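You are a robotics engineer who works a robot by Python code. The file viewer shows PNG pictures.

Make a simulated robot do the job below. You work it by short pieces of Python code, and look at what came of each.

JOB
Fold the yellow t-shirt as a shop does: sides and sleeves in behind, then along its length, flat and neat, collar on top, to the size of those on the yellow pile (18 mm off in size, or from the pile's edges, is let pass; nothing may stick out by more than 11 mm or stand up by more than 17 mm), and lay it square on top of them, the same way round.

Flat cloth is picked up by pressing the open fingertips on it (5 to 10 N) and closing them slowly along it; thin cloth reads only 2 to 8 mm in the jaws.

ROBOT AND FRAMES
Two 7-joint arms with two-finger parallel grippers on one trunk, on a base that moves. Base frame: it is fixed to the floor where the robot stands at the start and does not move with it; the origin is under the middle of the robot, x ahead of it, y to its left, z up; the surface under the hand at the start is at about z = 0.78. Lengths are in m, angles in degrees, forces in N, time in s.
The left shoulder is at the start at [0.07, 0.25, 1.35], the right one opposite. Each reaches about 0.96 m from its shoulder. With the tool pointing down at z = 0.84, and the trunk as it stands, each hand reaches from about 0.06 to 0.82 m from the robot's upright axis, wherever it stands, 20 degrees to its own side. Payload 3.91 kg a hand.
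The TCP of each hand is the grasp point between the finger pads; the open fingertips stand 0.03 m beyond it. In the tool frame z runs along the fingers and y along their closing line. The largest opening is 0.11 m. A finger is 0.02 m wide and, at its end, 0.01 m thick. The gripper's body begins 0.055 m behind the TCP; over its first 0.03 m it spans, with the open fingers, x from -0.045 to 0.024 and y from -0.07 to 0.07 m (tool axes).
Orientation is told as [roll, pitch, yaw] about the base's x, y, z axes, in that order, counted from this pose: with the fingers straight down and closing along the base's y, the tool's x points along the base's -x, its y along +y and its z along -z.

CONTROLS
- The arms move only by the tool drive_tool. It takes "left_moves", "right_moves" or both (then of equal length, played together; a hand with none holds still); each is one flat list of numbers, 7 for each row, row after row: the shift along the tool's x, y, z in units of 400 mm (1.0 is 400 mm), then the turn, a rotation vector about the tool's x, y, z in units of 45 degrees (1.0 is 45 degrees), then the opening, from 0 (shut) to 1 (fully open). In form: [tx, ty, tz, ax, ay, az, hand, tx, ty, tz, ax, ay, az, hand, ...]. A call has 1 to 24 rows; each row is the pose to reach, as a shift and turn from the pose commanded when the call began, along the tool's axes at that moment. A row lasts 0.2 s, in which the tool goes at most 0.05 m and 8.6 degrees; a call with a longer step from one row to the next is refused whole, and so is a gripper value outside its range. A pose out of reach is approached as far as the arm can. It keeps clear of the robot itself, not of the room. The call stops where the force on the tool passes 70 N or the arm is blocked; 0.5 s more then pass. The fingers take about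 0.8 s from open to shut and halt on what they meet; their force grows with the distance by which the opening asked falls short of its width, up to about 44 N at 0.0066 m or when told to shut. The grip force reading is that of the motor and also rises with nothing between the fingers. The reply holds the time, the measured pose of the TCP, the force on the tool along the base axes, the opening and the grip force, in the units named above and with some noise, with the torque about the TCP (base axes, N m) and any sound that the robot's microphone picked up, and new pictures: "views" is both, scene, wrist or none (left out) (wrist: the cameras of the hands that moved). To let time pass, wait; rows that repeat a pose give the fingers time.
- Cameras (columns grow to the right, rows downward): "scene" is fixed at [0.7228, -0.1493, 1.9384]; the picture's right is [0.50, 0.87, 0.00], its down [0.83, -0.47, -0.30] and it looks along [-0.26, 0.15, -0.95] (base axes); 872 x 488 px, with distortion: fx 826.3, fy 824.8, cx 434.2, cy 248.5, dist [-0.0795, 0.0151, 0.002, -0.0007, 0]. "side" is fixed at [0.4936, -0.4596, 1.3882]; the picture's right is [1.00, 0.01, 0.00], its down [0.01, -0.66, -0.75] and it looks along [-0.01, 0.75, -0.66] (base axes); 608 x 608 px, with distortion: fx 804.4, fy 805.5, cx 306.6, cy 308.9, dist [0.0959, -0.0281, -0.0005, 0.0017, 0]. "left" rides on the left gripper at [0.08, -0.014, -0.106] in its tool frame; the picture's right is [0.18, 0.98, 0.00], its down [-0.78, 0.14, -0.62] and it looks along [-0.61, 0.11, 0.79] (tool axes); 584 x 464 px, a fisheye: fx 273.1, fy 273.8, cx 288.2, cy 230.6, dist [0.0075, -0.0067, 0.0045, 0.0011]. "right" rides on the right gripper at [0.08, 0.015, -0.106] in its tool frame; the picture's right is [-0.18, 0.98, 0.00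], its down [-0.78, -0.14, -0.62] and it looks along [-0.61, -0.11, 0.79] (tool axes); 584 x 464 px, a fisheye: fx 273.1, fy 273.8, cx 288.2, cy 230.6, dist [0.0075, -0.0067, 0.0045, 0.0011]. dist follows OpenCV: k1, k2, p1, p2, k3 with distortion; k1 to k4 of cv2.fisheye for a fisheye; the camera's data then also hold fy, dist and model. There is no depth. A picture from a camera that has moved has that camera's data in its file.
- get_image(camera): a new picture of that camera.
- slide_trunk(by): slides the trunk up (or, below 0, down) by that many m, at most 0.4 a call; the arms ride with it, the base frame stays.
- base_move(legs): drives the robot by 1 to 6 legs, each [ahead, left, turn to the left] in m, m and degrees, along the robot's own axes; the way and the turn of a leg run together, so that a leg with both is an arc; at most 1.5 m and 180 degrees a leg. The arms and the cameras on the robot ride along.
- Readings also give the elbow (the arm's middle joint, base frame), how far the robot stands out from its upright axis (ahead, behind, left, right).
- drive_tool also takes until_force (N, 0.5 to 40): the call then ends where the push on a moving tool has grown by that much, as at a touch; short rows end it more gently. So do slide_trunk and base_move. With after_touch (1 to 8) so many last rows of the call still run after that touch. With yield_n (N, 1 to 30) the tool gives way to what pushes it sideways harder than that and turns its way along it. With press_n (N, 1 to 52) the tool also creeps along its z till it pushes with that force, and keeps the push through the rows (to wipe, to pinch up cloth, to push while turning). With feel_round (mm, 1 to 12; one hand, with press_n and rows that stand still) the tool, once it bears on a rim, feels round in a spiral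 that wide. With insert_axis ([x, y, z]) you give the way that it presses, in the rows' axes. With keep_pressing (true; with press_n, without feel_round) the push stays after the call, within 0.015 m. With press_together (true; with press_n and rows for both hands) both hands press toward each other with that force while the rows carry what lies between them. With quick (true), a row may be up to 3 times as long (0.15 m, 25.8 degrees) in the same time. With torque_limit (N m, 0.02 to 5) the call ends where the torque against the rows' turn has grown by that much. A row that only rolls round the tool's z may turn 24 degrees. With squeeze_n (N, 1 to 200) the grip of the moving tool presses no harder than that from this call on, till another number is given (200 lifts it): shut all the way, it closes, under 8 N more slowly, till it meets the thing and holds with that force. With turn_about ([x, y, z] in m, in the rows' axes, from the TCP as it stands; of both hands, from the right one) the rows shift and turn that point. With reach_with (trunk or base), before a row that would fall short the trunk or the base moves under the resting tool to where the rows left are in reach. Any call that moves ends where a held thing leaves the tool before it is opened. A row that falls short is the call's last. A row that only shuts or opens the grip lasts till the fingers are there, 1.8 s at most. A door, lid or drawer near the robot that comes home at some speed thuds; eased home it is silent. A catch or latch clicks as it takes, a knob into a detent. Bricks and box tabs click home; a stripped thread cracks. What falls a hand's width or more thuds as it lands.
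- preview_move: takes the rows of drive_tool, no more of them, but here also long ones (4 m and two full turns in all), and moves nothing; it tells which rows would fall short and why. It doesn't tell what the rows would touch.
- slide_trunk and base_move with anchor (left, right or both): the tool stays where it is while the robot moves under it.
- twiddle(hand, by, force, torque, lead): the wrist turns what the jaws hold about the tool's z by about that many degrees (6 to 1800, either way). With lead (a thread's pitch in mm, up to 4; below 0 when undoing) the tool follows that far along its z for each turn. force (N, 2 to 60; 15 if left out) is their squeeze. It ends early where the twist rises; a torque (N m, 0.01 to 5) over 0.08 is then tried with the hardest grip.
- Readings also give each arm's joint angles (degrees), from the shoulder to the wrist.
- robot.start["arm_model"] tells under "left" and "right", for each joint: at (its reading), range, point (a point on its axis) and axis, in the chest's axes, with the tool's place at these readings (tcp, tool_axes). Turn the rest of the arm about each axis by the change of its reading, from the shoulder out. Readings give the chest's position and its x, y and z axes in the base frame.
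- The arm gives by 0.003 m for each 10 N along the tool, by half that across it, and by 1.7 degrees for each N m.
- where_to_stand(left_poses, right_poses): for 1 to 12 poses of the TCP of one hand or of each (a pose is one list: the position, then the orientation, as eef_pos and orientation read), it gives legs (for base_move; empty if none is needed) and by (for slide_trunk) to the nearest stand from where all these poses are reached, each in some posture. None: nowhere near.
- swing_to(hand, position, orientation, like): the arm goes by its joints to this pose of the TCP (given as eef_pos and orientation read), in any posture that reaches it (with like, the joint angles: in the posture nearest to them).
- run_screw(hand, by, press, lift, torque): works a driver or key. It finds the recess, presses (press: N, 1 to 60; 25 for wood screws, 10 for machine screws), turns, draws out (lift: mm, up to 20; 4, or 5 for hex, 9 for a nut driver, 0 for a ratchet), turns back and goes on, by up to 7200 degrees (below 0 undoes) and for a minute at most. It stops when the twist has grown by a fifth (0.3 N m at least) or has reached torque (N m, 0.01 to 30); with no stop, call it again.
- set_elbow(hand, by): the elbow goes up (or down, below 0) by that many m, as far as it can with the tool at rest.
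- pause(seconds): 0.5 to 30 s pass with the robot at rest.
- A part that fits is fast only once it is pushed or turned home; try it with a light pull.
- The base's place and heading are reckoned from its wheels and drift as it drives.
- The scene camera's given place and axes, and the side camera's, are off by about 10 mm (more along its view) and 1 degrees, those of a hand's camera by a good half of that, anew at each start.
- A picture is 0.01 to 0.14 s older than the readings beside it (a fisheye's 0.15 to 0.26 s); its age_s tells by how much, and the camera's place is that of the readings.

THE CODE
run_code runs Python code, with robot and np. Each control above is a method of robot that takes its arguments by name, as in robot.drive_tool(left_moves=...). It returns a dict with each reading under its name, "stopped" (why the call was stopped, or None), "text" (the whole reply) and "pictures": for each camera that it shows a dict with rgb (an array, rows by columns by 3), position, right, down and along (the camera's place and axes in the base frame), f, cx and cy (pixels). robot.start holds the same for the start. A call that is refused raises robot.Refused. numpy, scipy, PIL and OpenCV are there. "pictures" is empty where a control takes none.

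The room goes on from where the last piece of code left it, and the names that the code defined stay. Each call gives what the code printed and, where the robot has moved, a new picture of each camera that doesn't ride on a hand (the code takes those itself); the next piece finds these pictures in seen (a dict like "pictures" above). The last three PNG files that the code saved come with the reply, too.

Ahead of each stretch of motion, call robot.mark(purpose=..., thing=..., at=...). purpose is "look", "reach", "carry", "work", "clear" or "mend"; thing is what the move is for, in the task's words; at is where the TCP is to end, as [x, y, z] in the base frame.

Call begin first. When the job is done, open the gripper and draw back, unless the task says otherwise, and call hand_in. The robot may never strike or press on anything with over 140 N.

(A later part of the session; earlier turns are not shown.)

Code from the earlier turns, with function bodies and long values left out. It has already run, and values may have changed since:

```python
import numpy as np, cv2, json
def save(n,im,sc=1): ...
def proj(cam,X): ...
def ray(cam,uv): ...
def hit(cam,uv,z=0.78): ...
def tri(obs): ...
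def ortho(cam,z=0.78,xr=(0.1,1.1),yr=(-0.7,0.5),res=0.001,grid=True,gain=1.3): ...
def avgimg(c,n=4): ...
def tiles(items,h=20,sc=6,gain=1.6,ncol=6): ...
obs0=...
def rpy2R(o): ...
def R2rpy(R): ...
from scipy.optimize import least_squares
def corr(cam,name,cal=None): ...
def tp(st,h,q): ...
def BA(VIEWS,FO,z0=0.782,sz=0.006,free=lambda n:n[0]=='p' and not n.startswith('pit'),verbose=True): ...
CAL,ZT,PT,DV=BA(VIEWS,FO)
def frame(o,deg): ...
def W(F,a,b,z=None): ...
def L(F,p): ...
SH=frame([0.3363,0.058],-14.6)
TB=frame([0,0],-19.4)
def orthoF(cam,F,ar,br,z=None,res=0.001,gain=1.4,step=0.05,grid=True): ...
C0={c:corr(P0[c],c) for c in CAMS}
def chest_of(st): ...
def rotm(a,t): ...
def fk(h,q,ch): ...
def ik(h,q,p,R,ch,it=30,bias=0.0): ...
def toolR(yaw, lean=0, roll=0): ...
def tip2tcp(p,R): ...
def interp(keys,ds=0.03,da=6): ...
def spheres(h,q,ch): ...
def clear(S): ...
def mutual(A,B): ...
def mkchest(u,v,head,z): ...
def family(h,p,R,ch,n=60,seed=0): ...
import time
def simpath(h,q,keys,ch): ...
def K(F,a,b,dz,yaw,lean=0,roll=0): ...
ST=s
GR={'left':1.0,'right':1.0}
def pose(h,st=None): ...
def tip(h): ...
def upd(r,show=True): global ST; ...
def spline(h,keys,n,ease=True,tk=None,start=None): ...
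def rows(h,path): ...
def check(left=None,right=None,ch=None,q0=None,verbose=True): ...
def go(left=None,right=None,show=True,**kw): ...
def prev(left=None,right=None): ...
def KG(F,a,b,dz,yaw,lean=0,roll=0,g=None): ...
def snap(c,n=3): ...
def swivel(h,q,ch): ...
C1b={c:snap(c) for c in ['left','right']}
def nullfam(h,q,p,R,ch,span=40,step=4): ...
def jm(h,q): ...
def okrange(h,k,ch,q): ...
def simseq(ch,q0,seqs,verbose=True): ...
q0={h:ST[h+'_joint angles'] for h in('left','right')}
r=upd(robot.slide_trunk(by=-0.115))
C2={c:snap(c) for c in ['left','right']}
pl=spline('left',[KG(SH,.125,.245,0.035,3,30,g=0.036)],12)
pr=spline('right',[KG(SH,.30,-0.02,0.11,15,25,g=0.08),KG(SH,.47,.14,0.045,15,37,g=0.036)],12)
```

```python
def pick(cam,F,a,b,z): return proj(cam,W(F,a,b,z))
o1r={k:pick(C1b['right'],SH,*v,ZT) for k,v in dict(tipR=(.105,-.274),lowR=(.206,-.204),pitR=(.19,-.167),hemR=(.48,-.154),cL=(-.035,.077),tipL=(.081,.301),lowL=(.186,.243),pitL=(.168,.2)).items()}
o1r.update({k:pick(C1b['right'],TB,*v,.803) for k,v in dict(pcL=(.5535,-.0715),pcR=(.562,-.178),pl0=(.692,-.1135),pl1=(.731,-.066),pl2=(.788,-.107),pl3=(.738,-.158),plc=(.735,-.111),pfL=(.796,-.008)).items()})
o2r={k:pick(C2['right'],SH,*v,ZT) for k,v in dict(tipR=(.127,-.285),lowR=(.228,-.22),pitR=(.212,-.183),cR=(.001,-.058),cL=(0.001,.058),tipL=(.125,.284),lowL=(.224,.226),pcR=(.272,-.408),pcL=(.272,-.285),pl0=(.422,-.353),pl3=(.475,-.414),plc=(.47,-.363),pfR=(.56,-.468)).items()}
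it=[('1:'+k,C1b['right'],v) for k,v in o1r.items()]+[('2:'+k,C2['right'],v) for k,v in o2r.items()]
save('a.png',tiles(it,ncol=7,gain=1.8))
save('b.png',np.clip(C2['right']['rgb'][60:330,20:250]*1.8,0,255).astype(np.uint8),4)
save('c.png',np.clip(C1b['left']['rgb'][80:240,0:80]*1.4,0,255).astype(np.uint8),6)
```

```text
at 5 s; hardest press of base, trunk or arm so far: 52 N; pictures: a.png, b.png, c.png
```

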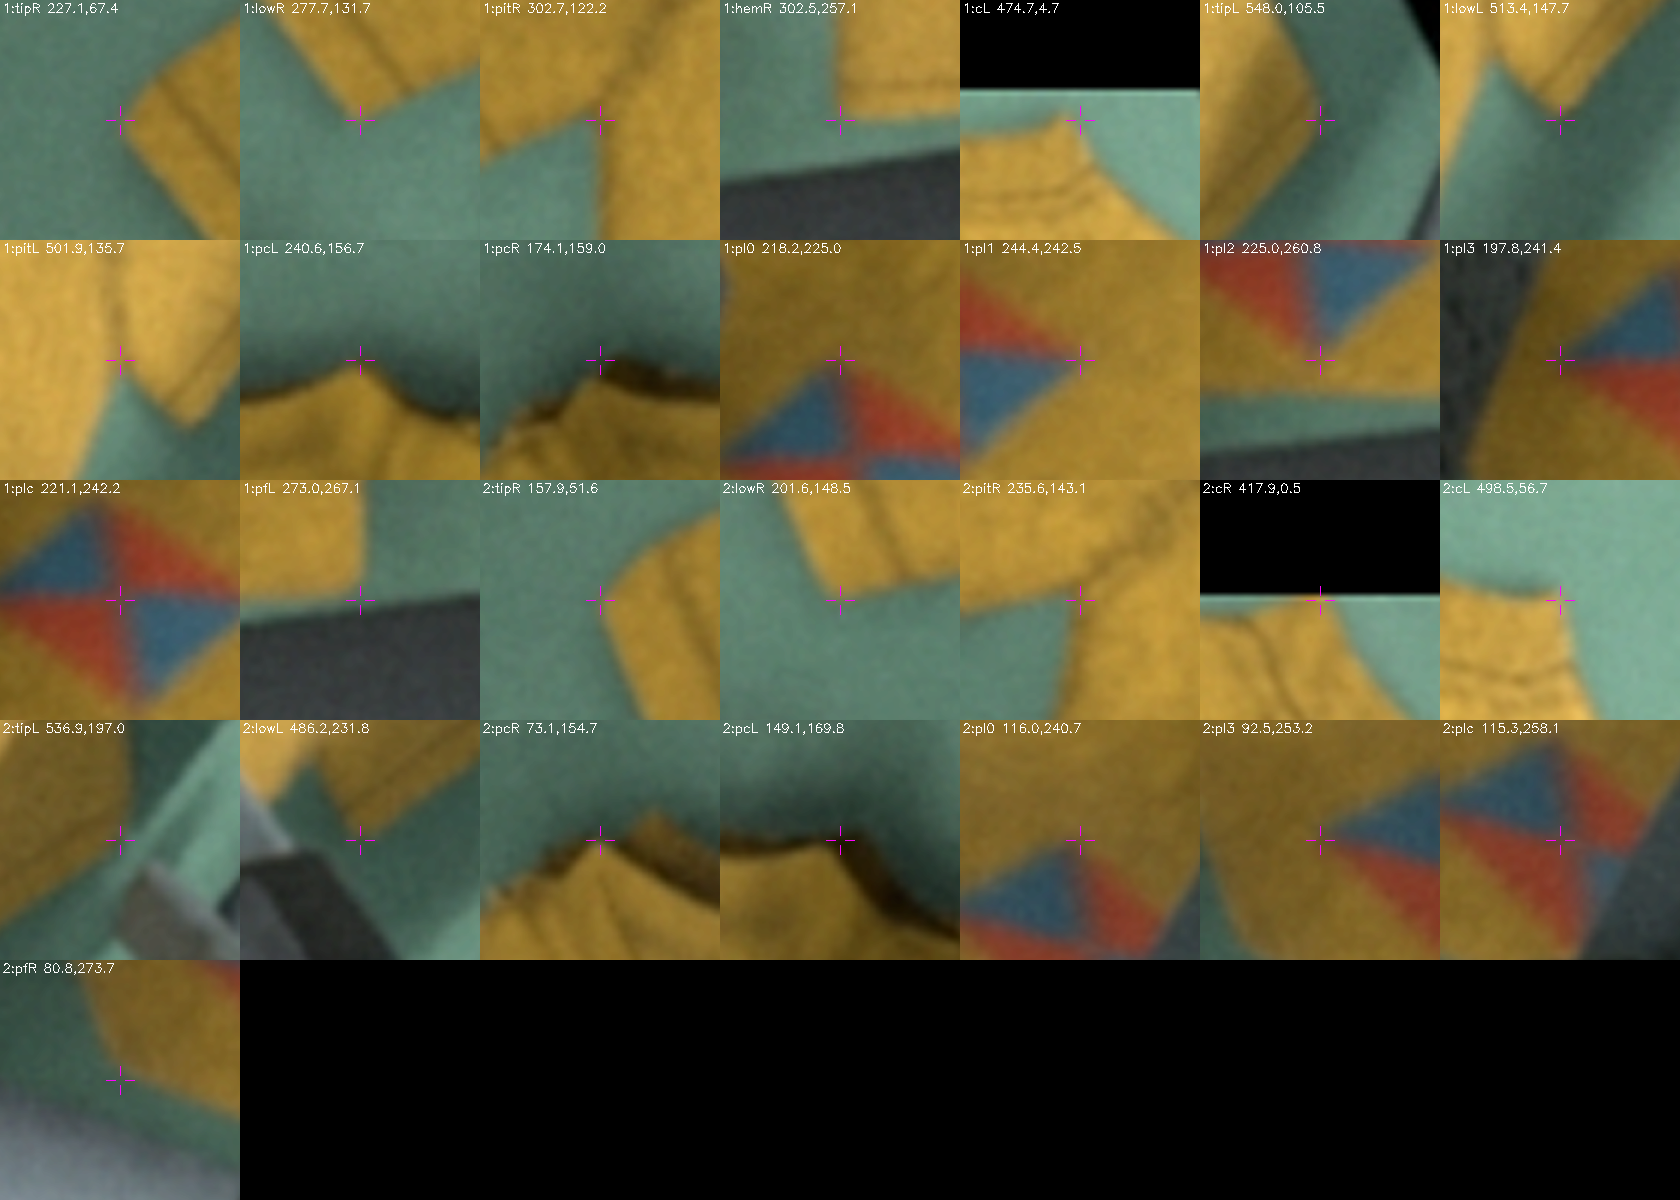

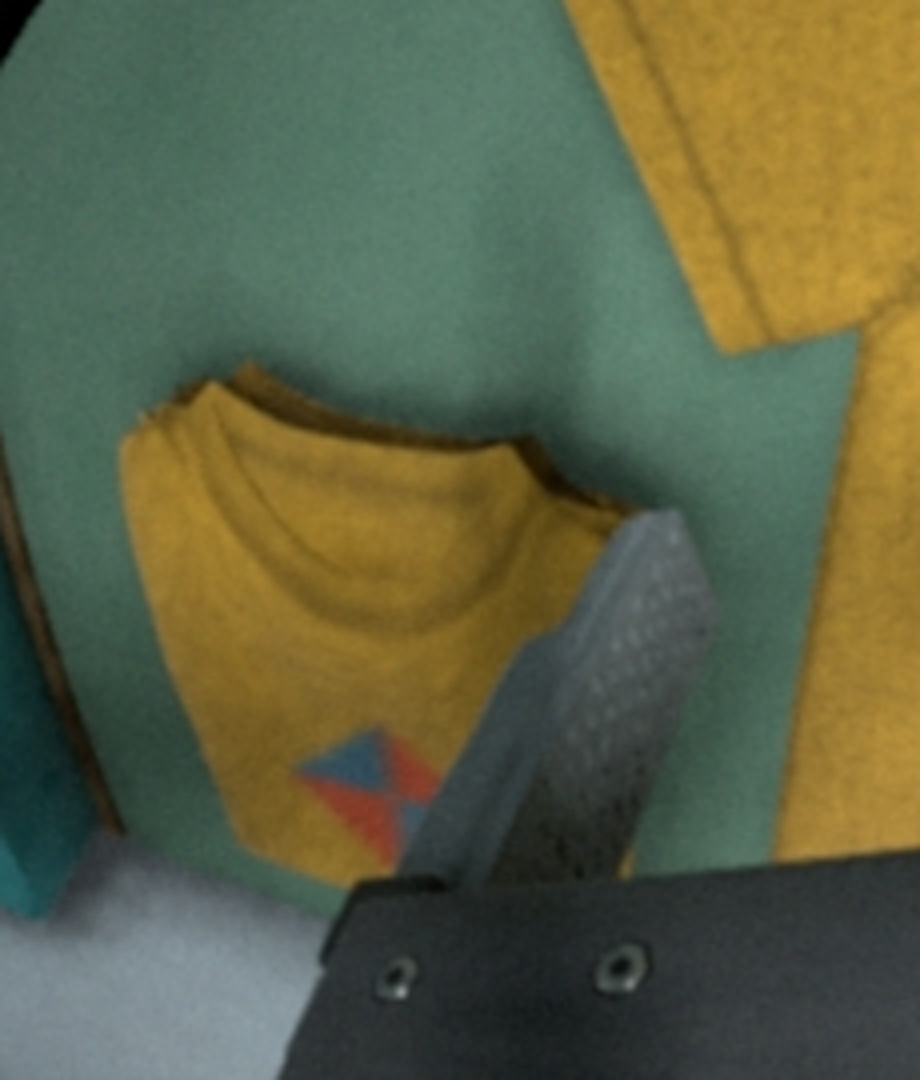

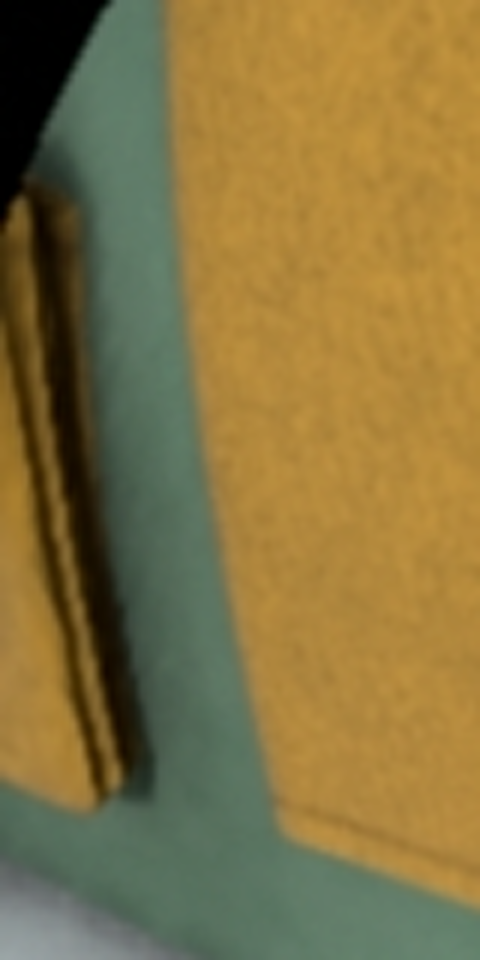

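```python
def pnp(cam,o,pts):
    ks=[k for k in o if k in pts]
    def res(x):
        c=corr(cam,'x',{'x':x});return np.concatenate([(proj(c,np.array([pts[k] for k in ks]))-np.array([o[k] for k in ks])).ravel(),x[:3]/0.03,x[3:]/0.06])
    so=least_squares(res,np.zeros(6),x_scale=0.01);print('pnp',np.round(so.x[:3]*1000,1),np.round(np.degrees(so.x[3:]),2),np.round(so.fun[:-6],1));return corr(cam,'x',{'x':so.x})
o1r.update(cL=np.array([472,3.5]),tipL=np.array([548,104.5]),pcR=np.array([173.2,161.]),pfL=np.array([273.5,266.5]))
o2r.update(pcL=np.array([147,170.]),pfR=np.array([80,272.])); o2r.pop('cR');o2r.pop('tipL')
flat={k:v for k,v in PT.items() if k not in('pcL','pcR')}
c1=pnp(C1b['right'],o1r,flat);c2=pnp(C2['right'],o2r,flat)
for k in ['pcL','pcR','pl0','pl3','plc']:
    ob=[(c1,o1r[k]),(c2,o2r[k])]+([(C0['scene'],np.array(obs0['scene'][k]))] if k in obs0['scene'] else [])
    X,e=tri(ob);print(k,np.round(L(TB,X),4),round(X[2],4),e)
PL=frame(W(TB,0.577,-0.141)[:2],-19.4+2.5)
im=[orthoF(c,PL,(-0.04,0.31),(-0.14,0.14),z=0.805,res=0.0005,gain=1.8) for c in(c1,c2,C0['scene'])]
save('a.png',np.hstack(im))
```

```text
pnp [-13.2  -6.5  12.3] [-2.75 -1.21  2.28] [-0.1  0.  -0.  -0.4 -1.1 -0.7  1.9  0.5  0.3 -0.2  0.2  0.4 -1.3 -1.
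  0.1  1.7]
pnp [ 4.8 -5.7 -2.2] [-0.63 -0.82  0.18] [ 0.7 -0.4  0.5  0.2 -1.   0.7  0.4 -0.7 -0.6  0. ]
pcL [ 0.5715 -0.088 ] 0.8004 [array([-0.8,  0.3]), array([0.9, 0.1]), array([ 0. , -0.3])]
pcR [ 0.577  -0.1952] 0.8027 [array([-1.1,  0.4]), array([1.1, 0.1]), array([ 0.3, -0.4])]
pl0 [ 0.7016 -0.1334] 0.8106 [array([-0.2, -0.2]), array([0.2, 0.3])]
pl3 [ 0.7313 -0.1732] 0.8247 [array([0., 0.]), array([-0., -0.])]
plc [ 0.7309 -0.1313] 0.8222 [array([-1. , -1.1]), array([0.9, 1.6])]
at 5 s; hardest press of base, trunk or arm so far: 52 N; pictures: a.png
```

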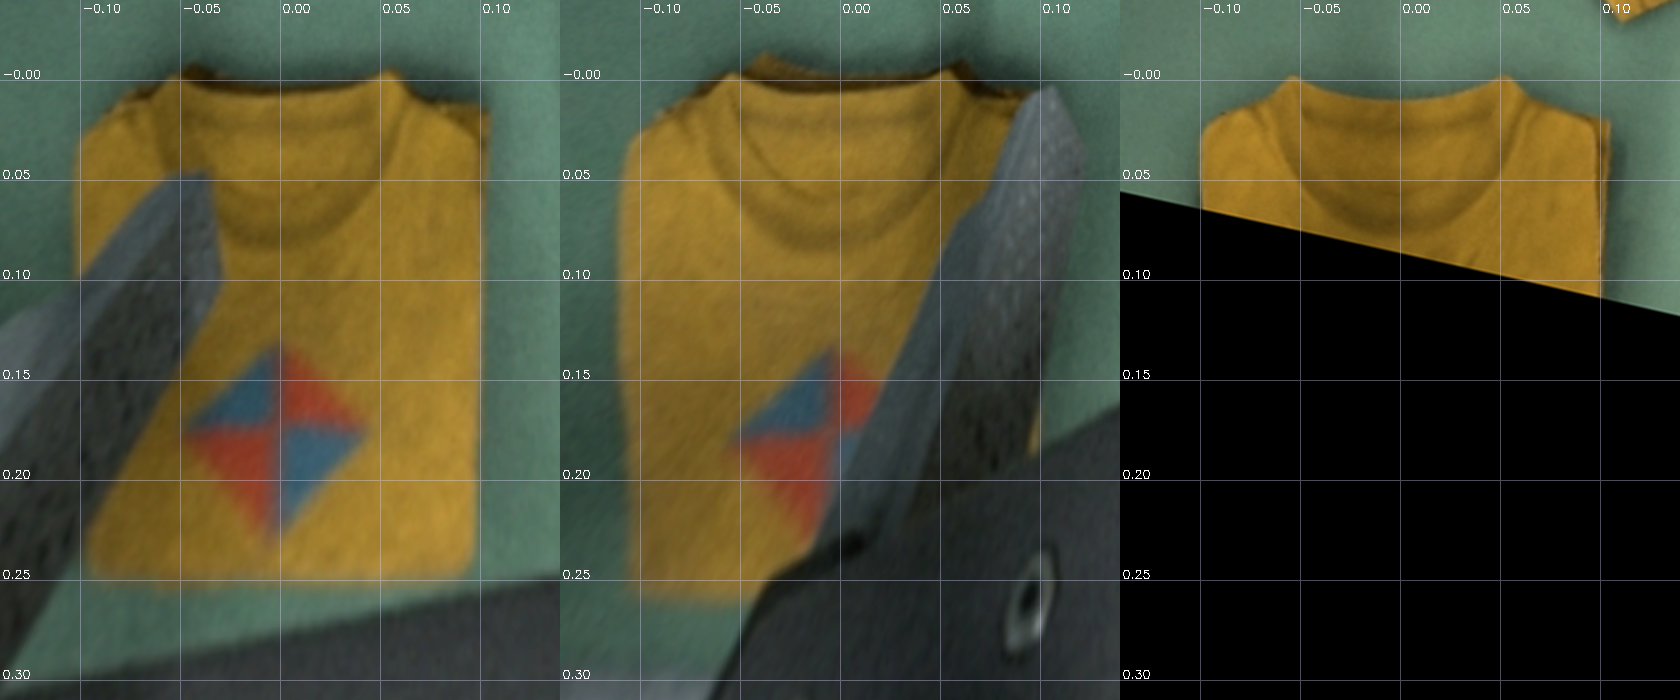

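```python
robot.mark(purpose='reach',thing='left sleeve and left hem corner of the yellow t-shirt',at=list(map(float,K(SH,.13,.25,0,3,30)[0])))
go(pl,pr)
time.sleep(0.4)
C3={c:snap(c) for c in ['left','right']};S3=ST
def marks(im,F,ar,br,res,h,ground=True):
    p,R=pose(h);w=ST[h+'_grip_width']
    for sg in(-1,1):
        q=[L(F,p+R@np.array([x,sg*(w/2+y),0.03])) for x,y in[(-.01,0),(.01,0),(.01,.01),(-.01,.01)]]
        cv2.polylines(im,[np.array([[(b-br[0])/res,(a-ar[0])/res] for a,b in q]).round().astype(np.int32)],True,(255,0,255),1)
    return im
def view(h,cam,ar,br,F=SH,res=0.0004,z=None,gain=1.5):
    return marks(orthoF(cam,F,ar,br,z=z,res=res,gain=gain,step=0.02),F,ar,br,res,h)
save('a.png',np.hstack([view('left',C3['left'],(0.04,0.28),(0.1,0.34)),view('right',C3['right'],(0.38,0.62),(0.02,0.26))]))
save('b.png',np.hstack([C3['left']['rgb'],C3['right']['rgb']]),1.5)
```

```text
t 8.4 stopped None chest [0.0122, -0.0789, 1.2342]
  left tip SH [0.1242 0.2447] dz 0.0350 [-0.1, -29.9, -11.5] F [0.1, 0.2, 0.0] w 0.0361 0.0 q [19.7, 33.5, -33.3, 110.0, 33.7, -76.0, 12.1] clr [0.058 0.359 0.096]
  right tip SH [0.4691 0.1398] dz 0.0449 [0.2, -36.8, 0.0] F [0.4, -0.3, -1.9] w 0.0361 0.0 q [68.9, 9.0, -88.7, 54.7, -143.0, 63.2, -103.3] clr [0.149 0.071 0.088]
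  mutual 0.194
   ["left joints allow a turn about the tool's z of: [260.0, -150.0]", "right joints allow a turn about the tool's z of: [290.0, -80.0]", 'hardest press of base, trunk or arm so far: 52 N', 'stops so far: 1']
at 8 s; hardest press of base, trunk or arm so far: 52 N; pictures: scene, side, a.png, b.png
```

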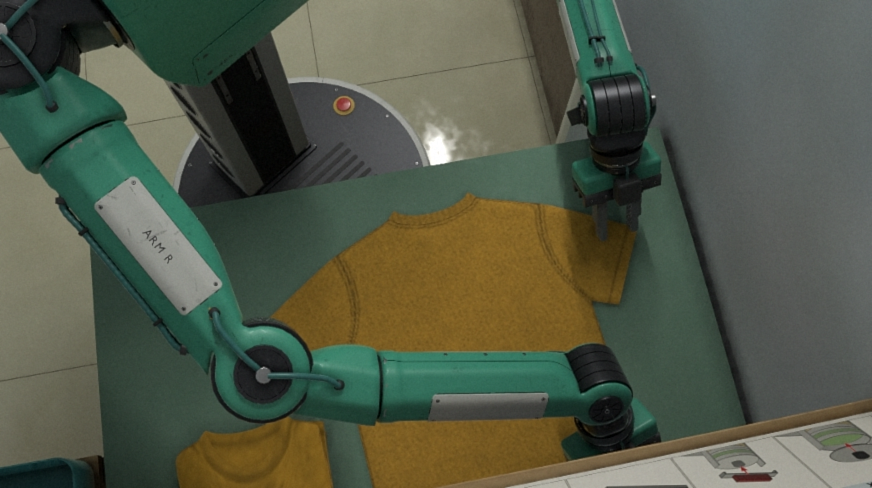

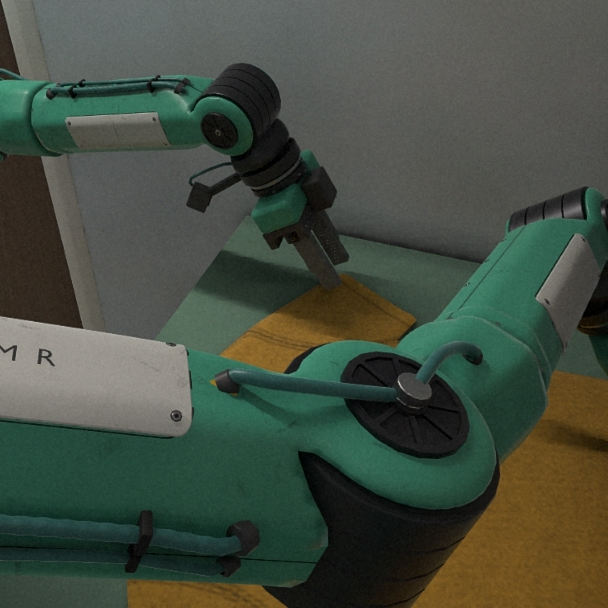

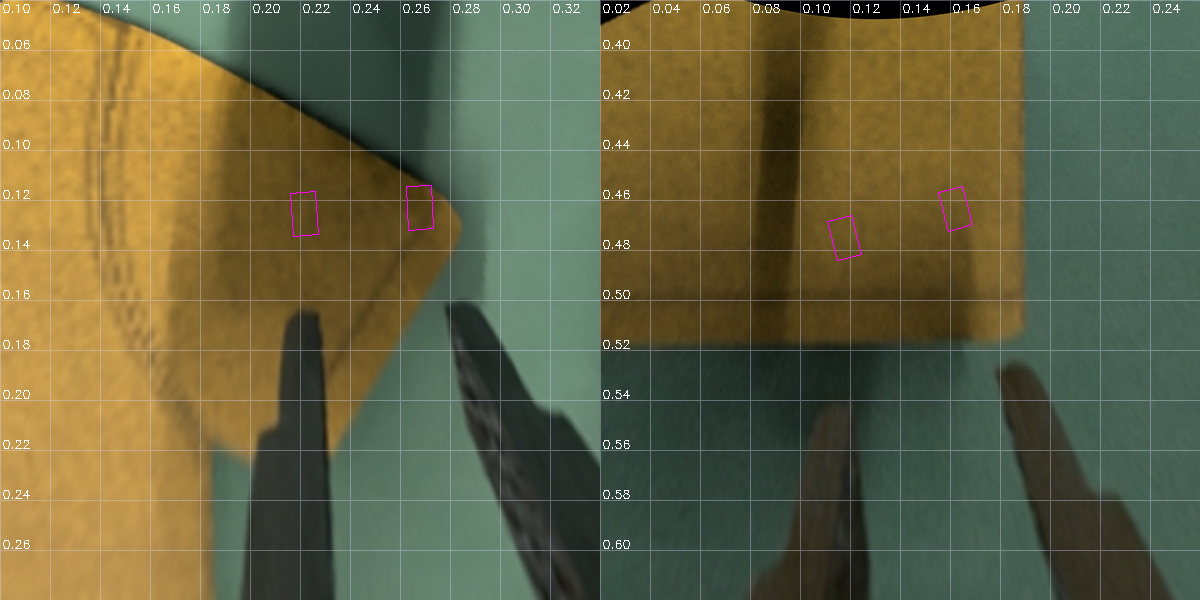

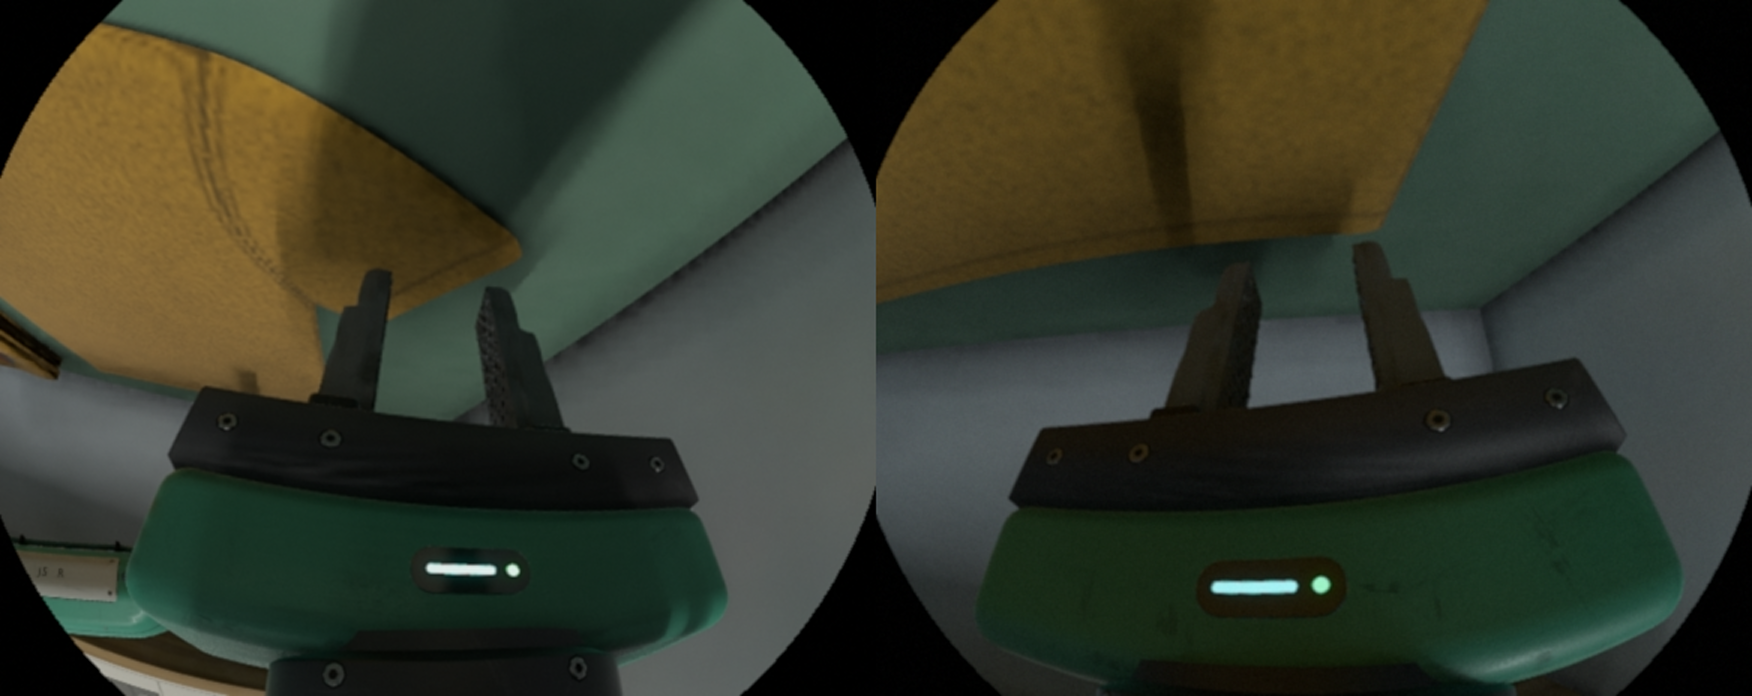

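```python
pl=spline('left',[KG(SH,.131,.248,0.014,0,30,g=0.036)],3)
pr=spline('right',[KG(SH,.498,.163,0.015,8,37,g=0.033)],3)
check(pl,pr)
go(pl,pr)
def hold(h,n,g=None):
    p,R=pose(h);return [(p,R,GR[h]*0.11 if g is None else g)]*n
go(hold('left',4),hold('right',4),press_n=6)
time.sleep(0.3)
C4={c:snap(c) for c in ['left','right']}
def crop2(C,sc=3,gain=1.8): return cv2.resize(np.clip(np.hstack([C[h]['rgb'][70:300,150:440] for h in C]).astype(float)*gain,0,255).astype(np.uint8),None,fx=sc,fy=sc,interpolation=cv2.INTER_CUBIC)
save('b.png',crop2(C4))
```

```text
left step 0.009 1.3 err 0.000 wall/ledge/table [0.049 0.359 0.072] q [ 20.  33. -34. 105.  35. -72.   7.]
right step 0.020 2.8 err 0.000 wall/ledge/table [0.113 0.074 0.055] q [  68.   -5.  -87.   25. -141.   55. -108.]
mutual 0.197
t 10.2 stopped None chest [0.0123, -0.0787, 1.2342]
  left tip SH [0.1311 0.2486] dz 0.0135 [0.0, -30.3, -14.6] F [0.1, 0.2, 0.2] w 0.0361 0.0 q [19.6, 33.4, -34.2, 106.4, 35.0, -71.8, 7.7] clr [0.052 0.367 0.073]
  right tip SH [0.4981 0.1627] dz 0.0157 [-0.3, -36.9, -6.1] F [0.2, -0.4, -1.5] w 0.033 0.0 q [68.0, -3.5, -88.1, 29.3, -141.4, 56.6, -106.4] clr [0.116 0.084 0.059]
  mutual 0.204
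   ["left joints allow a turn about the tool's z of: [260.0, -160.0]", "right joints allow a turn about the tool's z of: [280.0, -70.0]", 'hardest press of base, trunk or arm so far: 52 N', 'stops so far: 1']
t 11.3 stopped None chest [0.0104, -0.0789, 1.2342]
  left tip SH [0.133  0.2483] dz 0.0088 [0.1, -30.4, -14.6] F [-1.9, 1.3, 4.0] w 0.0361 0.1 q [19.7, 32.9, -34.5, 105.3, 34.6, -71.2, 7.4] clr [0.052 0.367 0.068]
  right tip SH [0.5013 0.1646] dz 0.0118 [-0.5, -37.0, -5.9] F [-2.6, -0.9, 4.8] w 0.033 0.0 q [67.8, -6.0, -87.7, 23.8, -140.6, 54.2, -108.7] clr [0.113 0.087 0.055]
  mutual 0.202
   ['left_mean force: [-0.23, 0.45, 0.73]', 'right_mean force: [-1.16, -0.44, 1.25]', "left joints allow a turn about the tool's z of: [260.0, -150.0]", "right joints allow a turn about the tool's z of: [280.0, -60.0]", 'hardest press of base, trunk or arm so far: 52 N', 'stops so far: 1']
at 11 s; hardest press of base, trunk or arm so far: 52 N; pictures: scene, side, b.png
```

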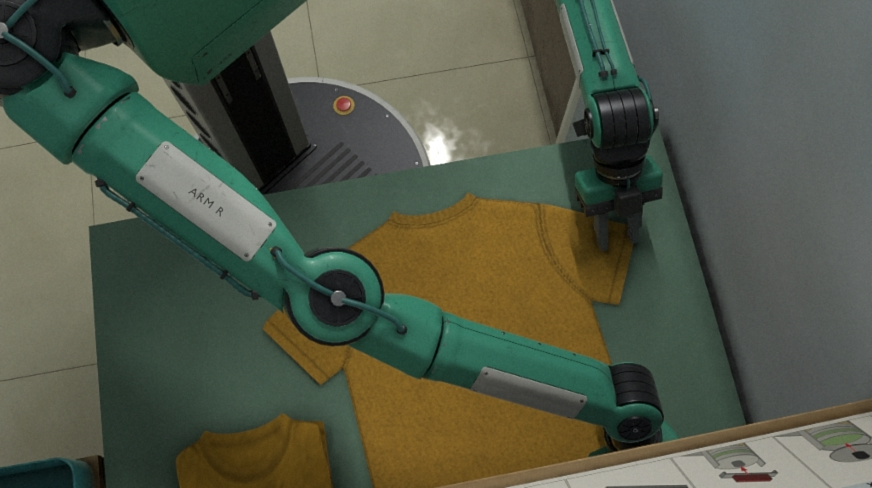

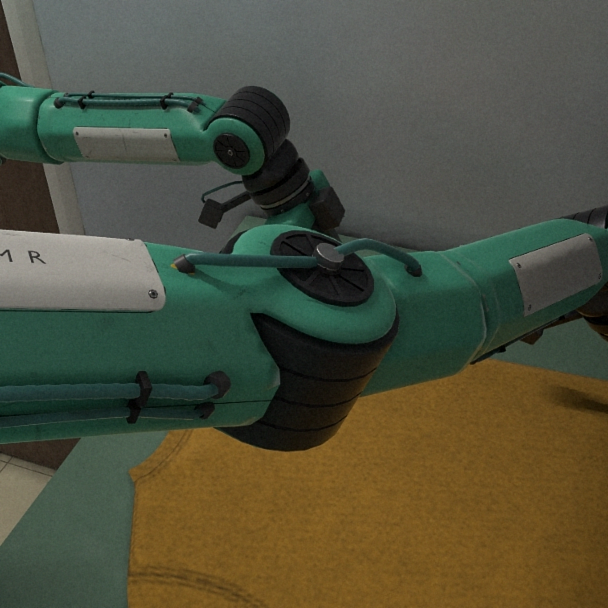

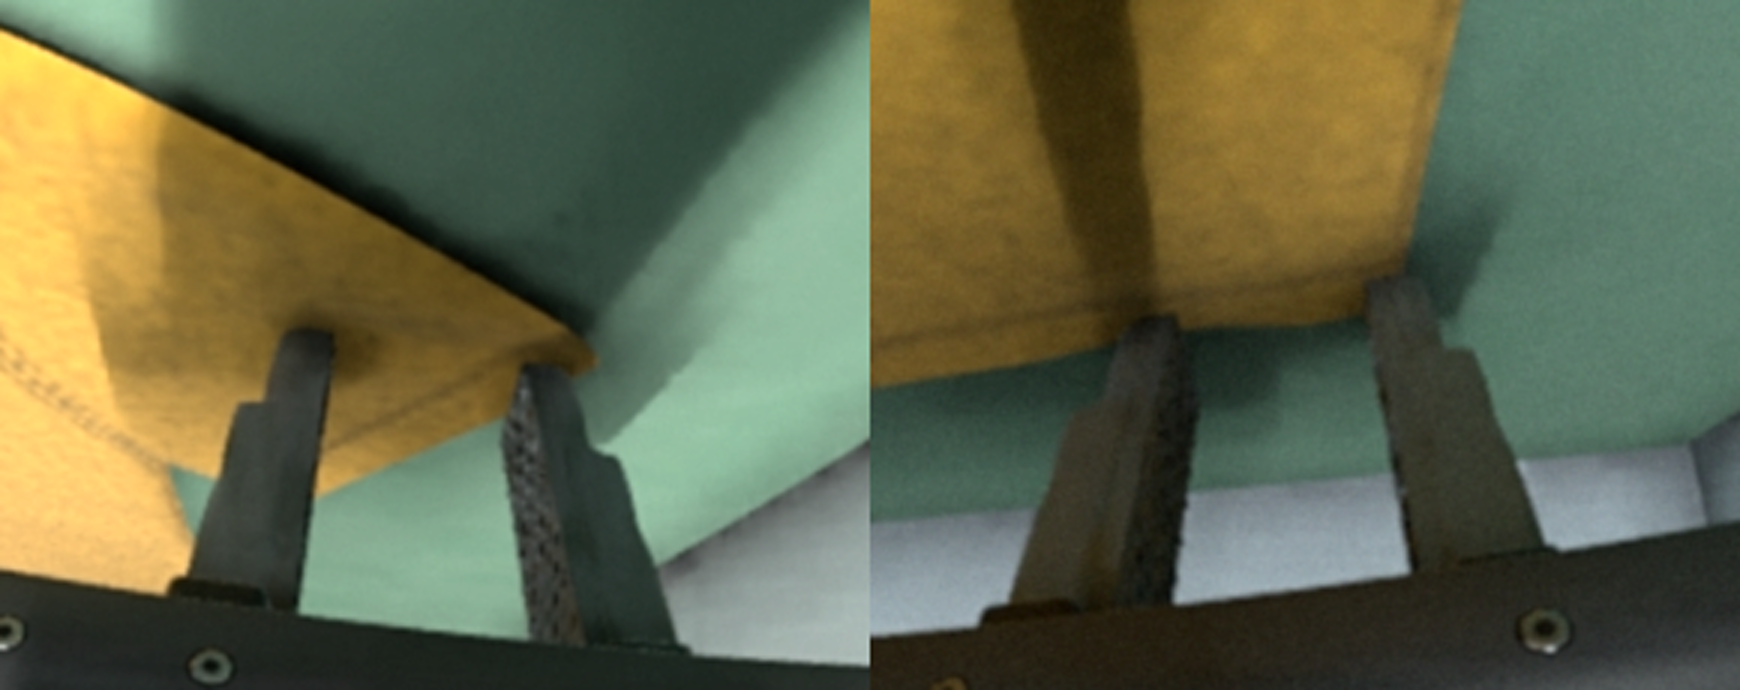

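```python
def pinchpath(h,n,side,frac=1.0,extra=2):
    # side: sign along tool y toward which the hand drifts (finger on that side stays still)
    p,R=pose(h);w=GR[h]*0.11;out=[]
    for k in range(1,n+1):
        g=w*(1-k/n);out.append((p+R[:,1]*side*frac*(w-max(g,0.004))/2,R,g))
    return out+[out[-1]]*extra
robot.mark(purpose='reach',thing='pinch the left sleeve tip and left hem corner',at=list(map(float,pose('left')[0])))
go(pinchpath('left',7,-1),pinchpath('right',7,-1),press_n=7)
time.sleep(0.3)
C5={c:snap(c) for c in ['left','right']}
save('b.png',crop2(C5))
```

```text
t 18.1 stopped None chest [0.01, -0.0787, 1.234]
  left tip SH [0.1353 0.2337] dz 0.0089 [0.3, -30.6, -14.7] F [-0.7, 2.9, 7.6] w 0.0018 43.5 q [19.5, 31.8, -35.3, 106.2, 32.7, -71.9, 8.8] clr [0.066 0.365 0.068]
  right tip SH [0.5043 0.1529] dz 0.0119 [0.2, -37.6, -6.1] F [-1.2, 2.8, 7.7] w 0.004 5.8 q [67.6, -1.9, -88.6, 30.6, -141.8, 55.3, -105.7] clr [0.126 0.084 0.053]
  mutual 0.203
   ['left_mean force: [-0.53, 2.85, 7.68]', 'right_mean force: [-1.29, 2.73, 7.66]', "left joints allow a turn about the tool's z of: [260.0, -150.0]", "right joints allow a turn about the tool's z of: [280.0, -70.0]", 'hardest press of base, trunk or arm so far: 52 N', 'stops so far: 1']
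at 18 s; hardest press of base, trunk or arm so far: 52 N; pictures: scene, side, b.png
```

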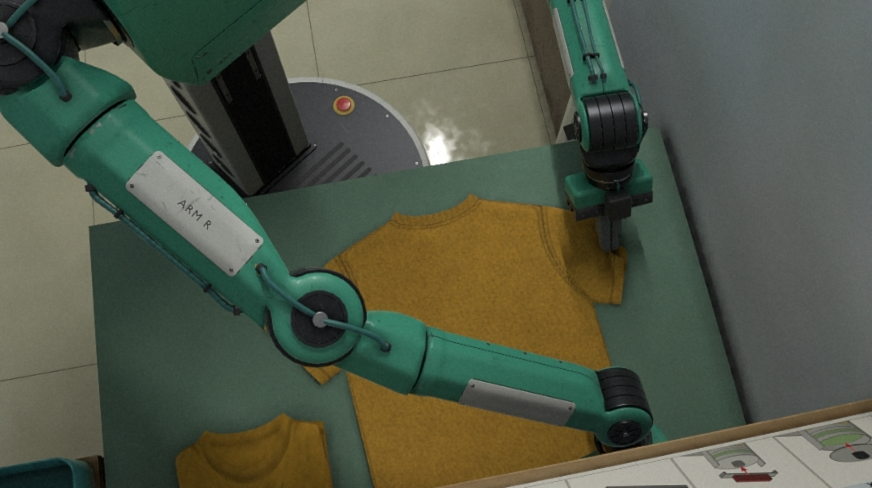

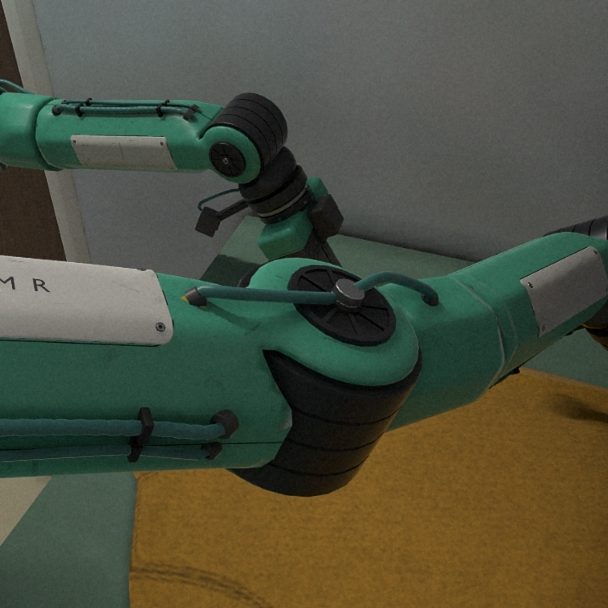

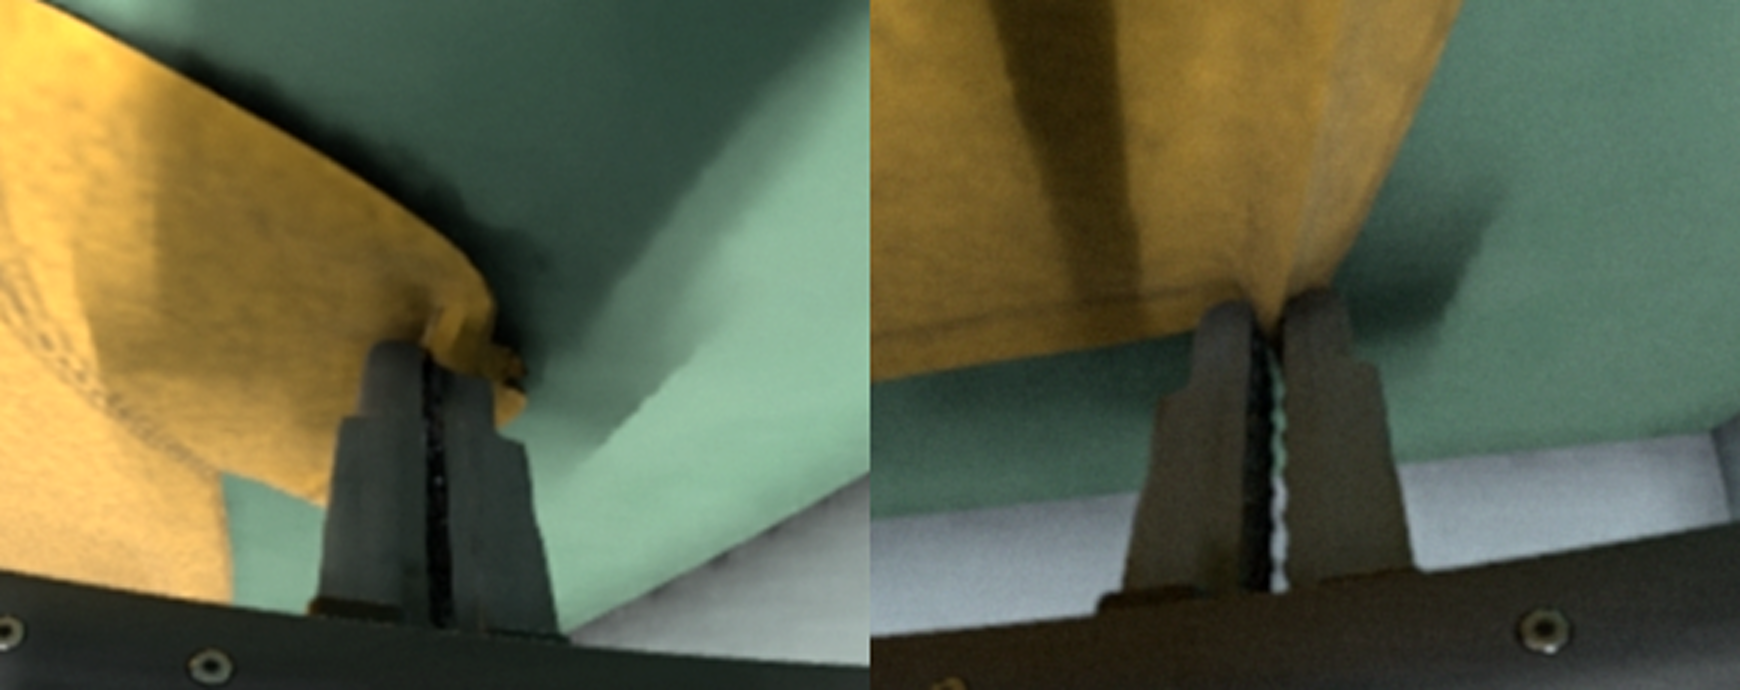

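```python
robot.mark(purpose='work',thing='fold the left side and sleeve in',at=list(map(float,K(SH,.135,-0.03,0.01,0,30)[0])))
pl=spline('left',[KG(SH,.135,.215,0.05,0,30,g=0)],4)
pr=spline('right',[KG(SH,.504,.146,0.03,6,37,g=0)],4)
go(pl,pr)
time.sleep(0.3)
C6={c:snap(c) for c in ['left','right']}
save('b.png',np.clip(np.hstack([C6['left']['rgb'],C6['right']['rgb']])*1.5,0,255).astype(np.uint8),1.5)
```

```text
t 19.4 stopped None chest [0.0123, -0.0789, 1.2341]
  left tip SH [0.1358 0.2138] dz 0.0467 [-0.1, -29.4, -14.5] F [0.1, 0.3, 0.0] w 0.0018 43.8 q [21.8, 31.0, -35.5, 111.2, 33.3, -79.2, 12.0] clr [0.066 0.342 0.109]
  right tip SH [0.5064 0.1431] dz 0.0258 [-0.3, -36.8, -8.7] F [-0.3, -0.3, -1.6] w 0.0037 5.5 q [68.8, 0.2, -88.4, 34.9, -141.4, 59.9, -103.2] clr [0.131 0.07  0.07 ]
  mutual 0.192
   ["left joints allow a turn about the tool's z of: [260.0, -140.0]", "right joints allow a turn about the tool's z of: [280.0, -70.0]", 'hardest press of base, trunk or arm so far: 52 N', 'stops so far: 1']
at 20 s; hardest press of base, trunk or arm so far: 52 N; pictures: scene, side, b.png
```

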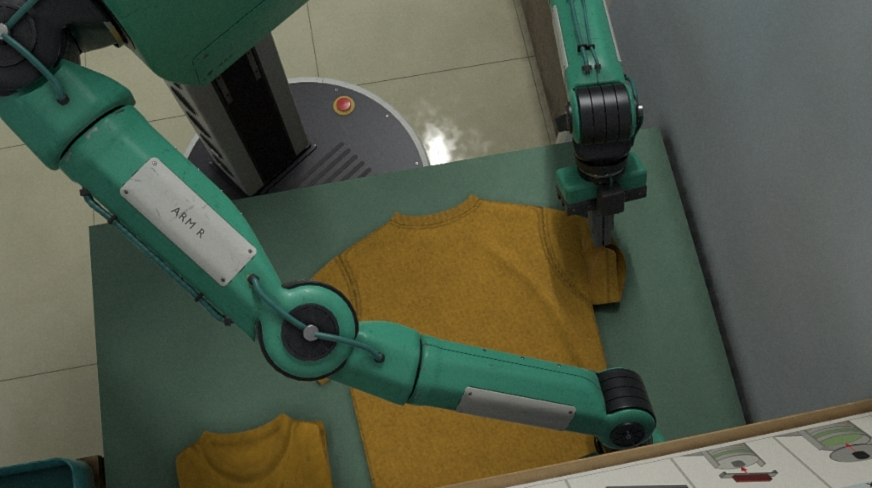

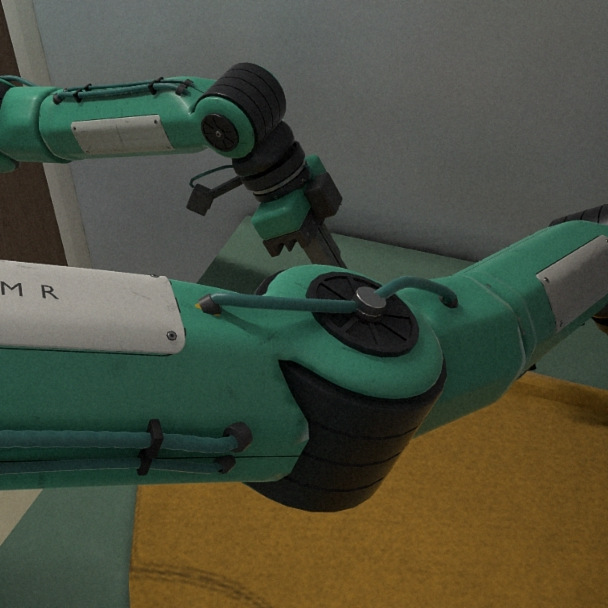

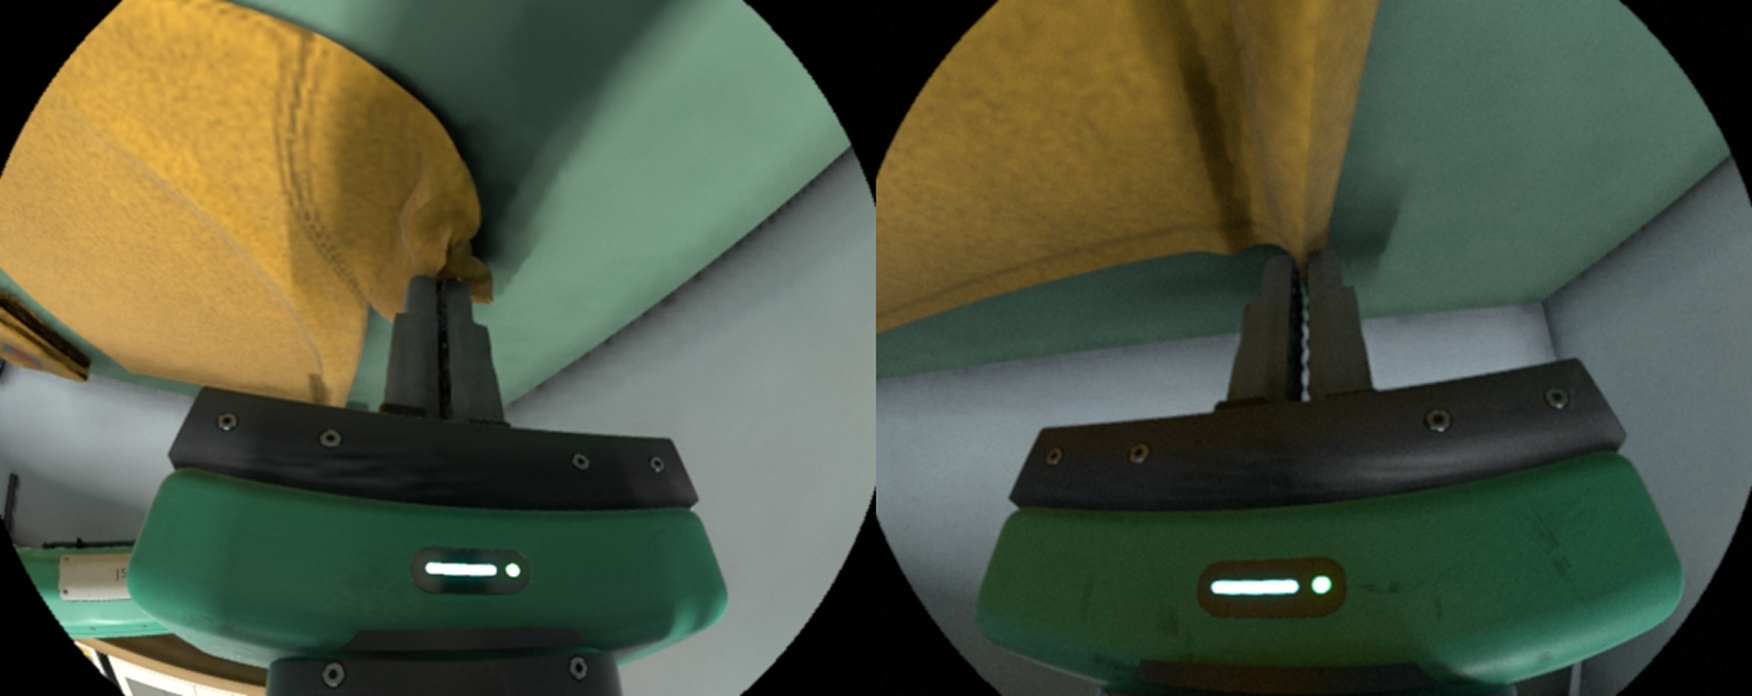

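```python
def arc(sv,tf,d,sgn,z0,H,zend,th0,n,yaw0,yaw1,lean,F=SH,roll1=0):
    out=[];t=np.arange(1,n+1)/n;t=0.5*t+0.5*(3*t**2-2*t**3)
    for f in t:
        th=np.radians(th0+(180-th0)*f)
        c=np.cos(th);sn=np.sin(th)
        k=1/(abs(c)**1.5+abs(sn)**1.5)**(1/1.5)
        out.append(KG(F,sv,tf+sgn*d*c*k,z0+H*sn*k+(zend-z0)*(1-c)/2,yaw0+(yaw1-yaw0)*f,lean,roll1*f,g=0))
    return out
pl=arc(.135,.106,.124,1,.009,.112,.02,22,14,0,0,30)
pr=arc(.504,.110,.040,1,.012,.035,.021,28,14,6,-6,37)
check(pl,pr)
go(pl,pr)
time.sleep(0.3)
C7={c:snap(c) for c in ['left','right']}
save('b.png',np.clip(np.hstack([C7['left']['rgb'],C7['right']['rgb']])*1.5,0,255).astype(np.uint8),1.5)
sc7=snap('scene')
save('a.png',np.hstack([orthoF(sc7,SH,(-0.06,0.56),(-0.32,0.32)),view('right',C7['right'],(0.32,0.568),(-0.04,0.2),z=ZT+0.006)[:620]]))
```

```text
left step 0.030 0.6 err 0.000 wall/ledge/table [0.067 0.303 0.078] q [ 19.  13. -57. 114.   9. -86.  31.]
right step 0.009 1.1 err 0.000 wall/ledge/table [0.133 0.051 0.061] q [  67.    9.  -89.   48. -144.   70.  -90.]
mutual 0.149
t 23.6 stopped None chest [0.012, -0.0798, 1.2343]
  left tip SH [ 0.1347 -0.0184] dz 0.0206 [0.0, -30.0, -14.6] F [0.3, 0.1, -0.1] w 0.0018 44.1 q [18.4, 13.3, -56.7, 114.8, 8.2, -86.7, 30.8] clr [0.17  0.341 0.081]
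  right tip SH [0.5042 0.0696] dz 0.0203 [-0.3, -36.6, -20.5] F [-0.1, -0.2, -0.9] w 0.0037 5.3 q [67.9, 9.6, -89.4, 49.3, -143.5, 70.2, -89.1] clr [0.192 0.065 0.065]
  mutual 0.166
   ["left joints allow a turn about the tool's z of: [300.0, -90.0]", "right joints allow a turn about the tool's z of: [270.0, -90.0]", 'hardest press of base, trunk or arm so far: 52 N', 'stops so far: 1']
Traceback (most recent call last):
  File "code22", line 18, in <module>
    save('a.png',np.hstack([orthoF(sc7,SH,(-0.06,0.56),(-0.32,0.32)),view('right',C7['right'],(0.32,0.568),(-0.04,0.2),z=ZT+0.006)[:620]]))
                 ~~~~~~~~~^^^^^^^^^^^^^^^^^^^^^^^^^^^^^^^^^^^^^^^^^^^^^^^^^^^^^^^^^^^^^^^^^^^^^^^^^^^^^^^^^^^^^^^^^^^^^^^^^^^^^^^^^^^^^^^^
ValueError: all the input array dimensions except for the concatenation axis must match exactly, but along dimension 0, the array at index 0 has size 621 and the array at index 1 has size 620
at 24 s; hardest press of base, trunk or arm so far: 52 N; pictures: scene, side, b.png
```

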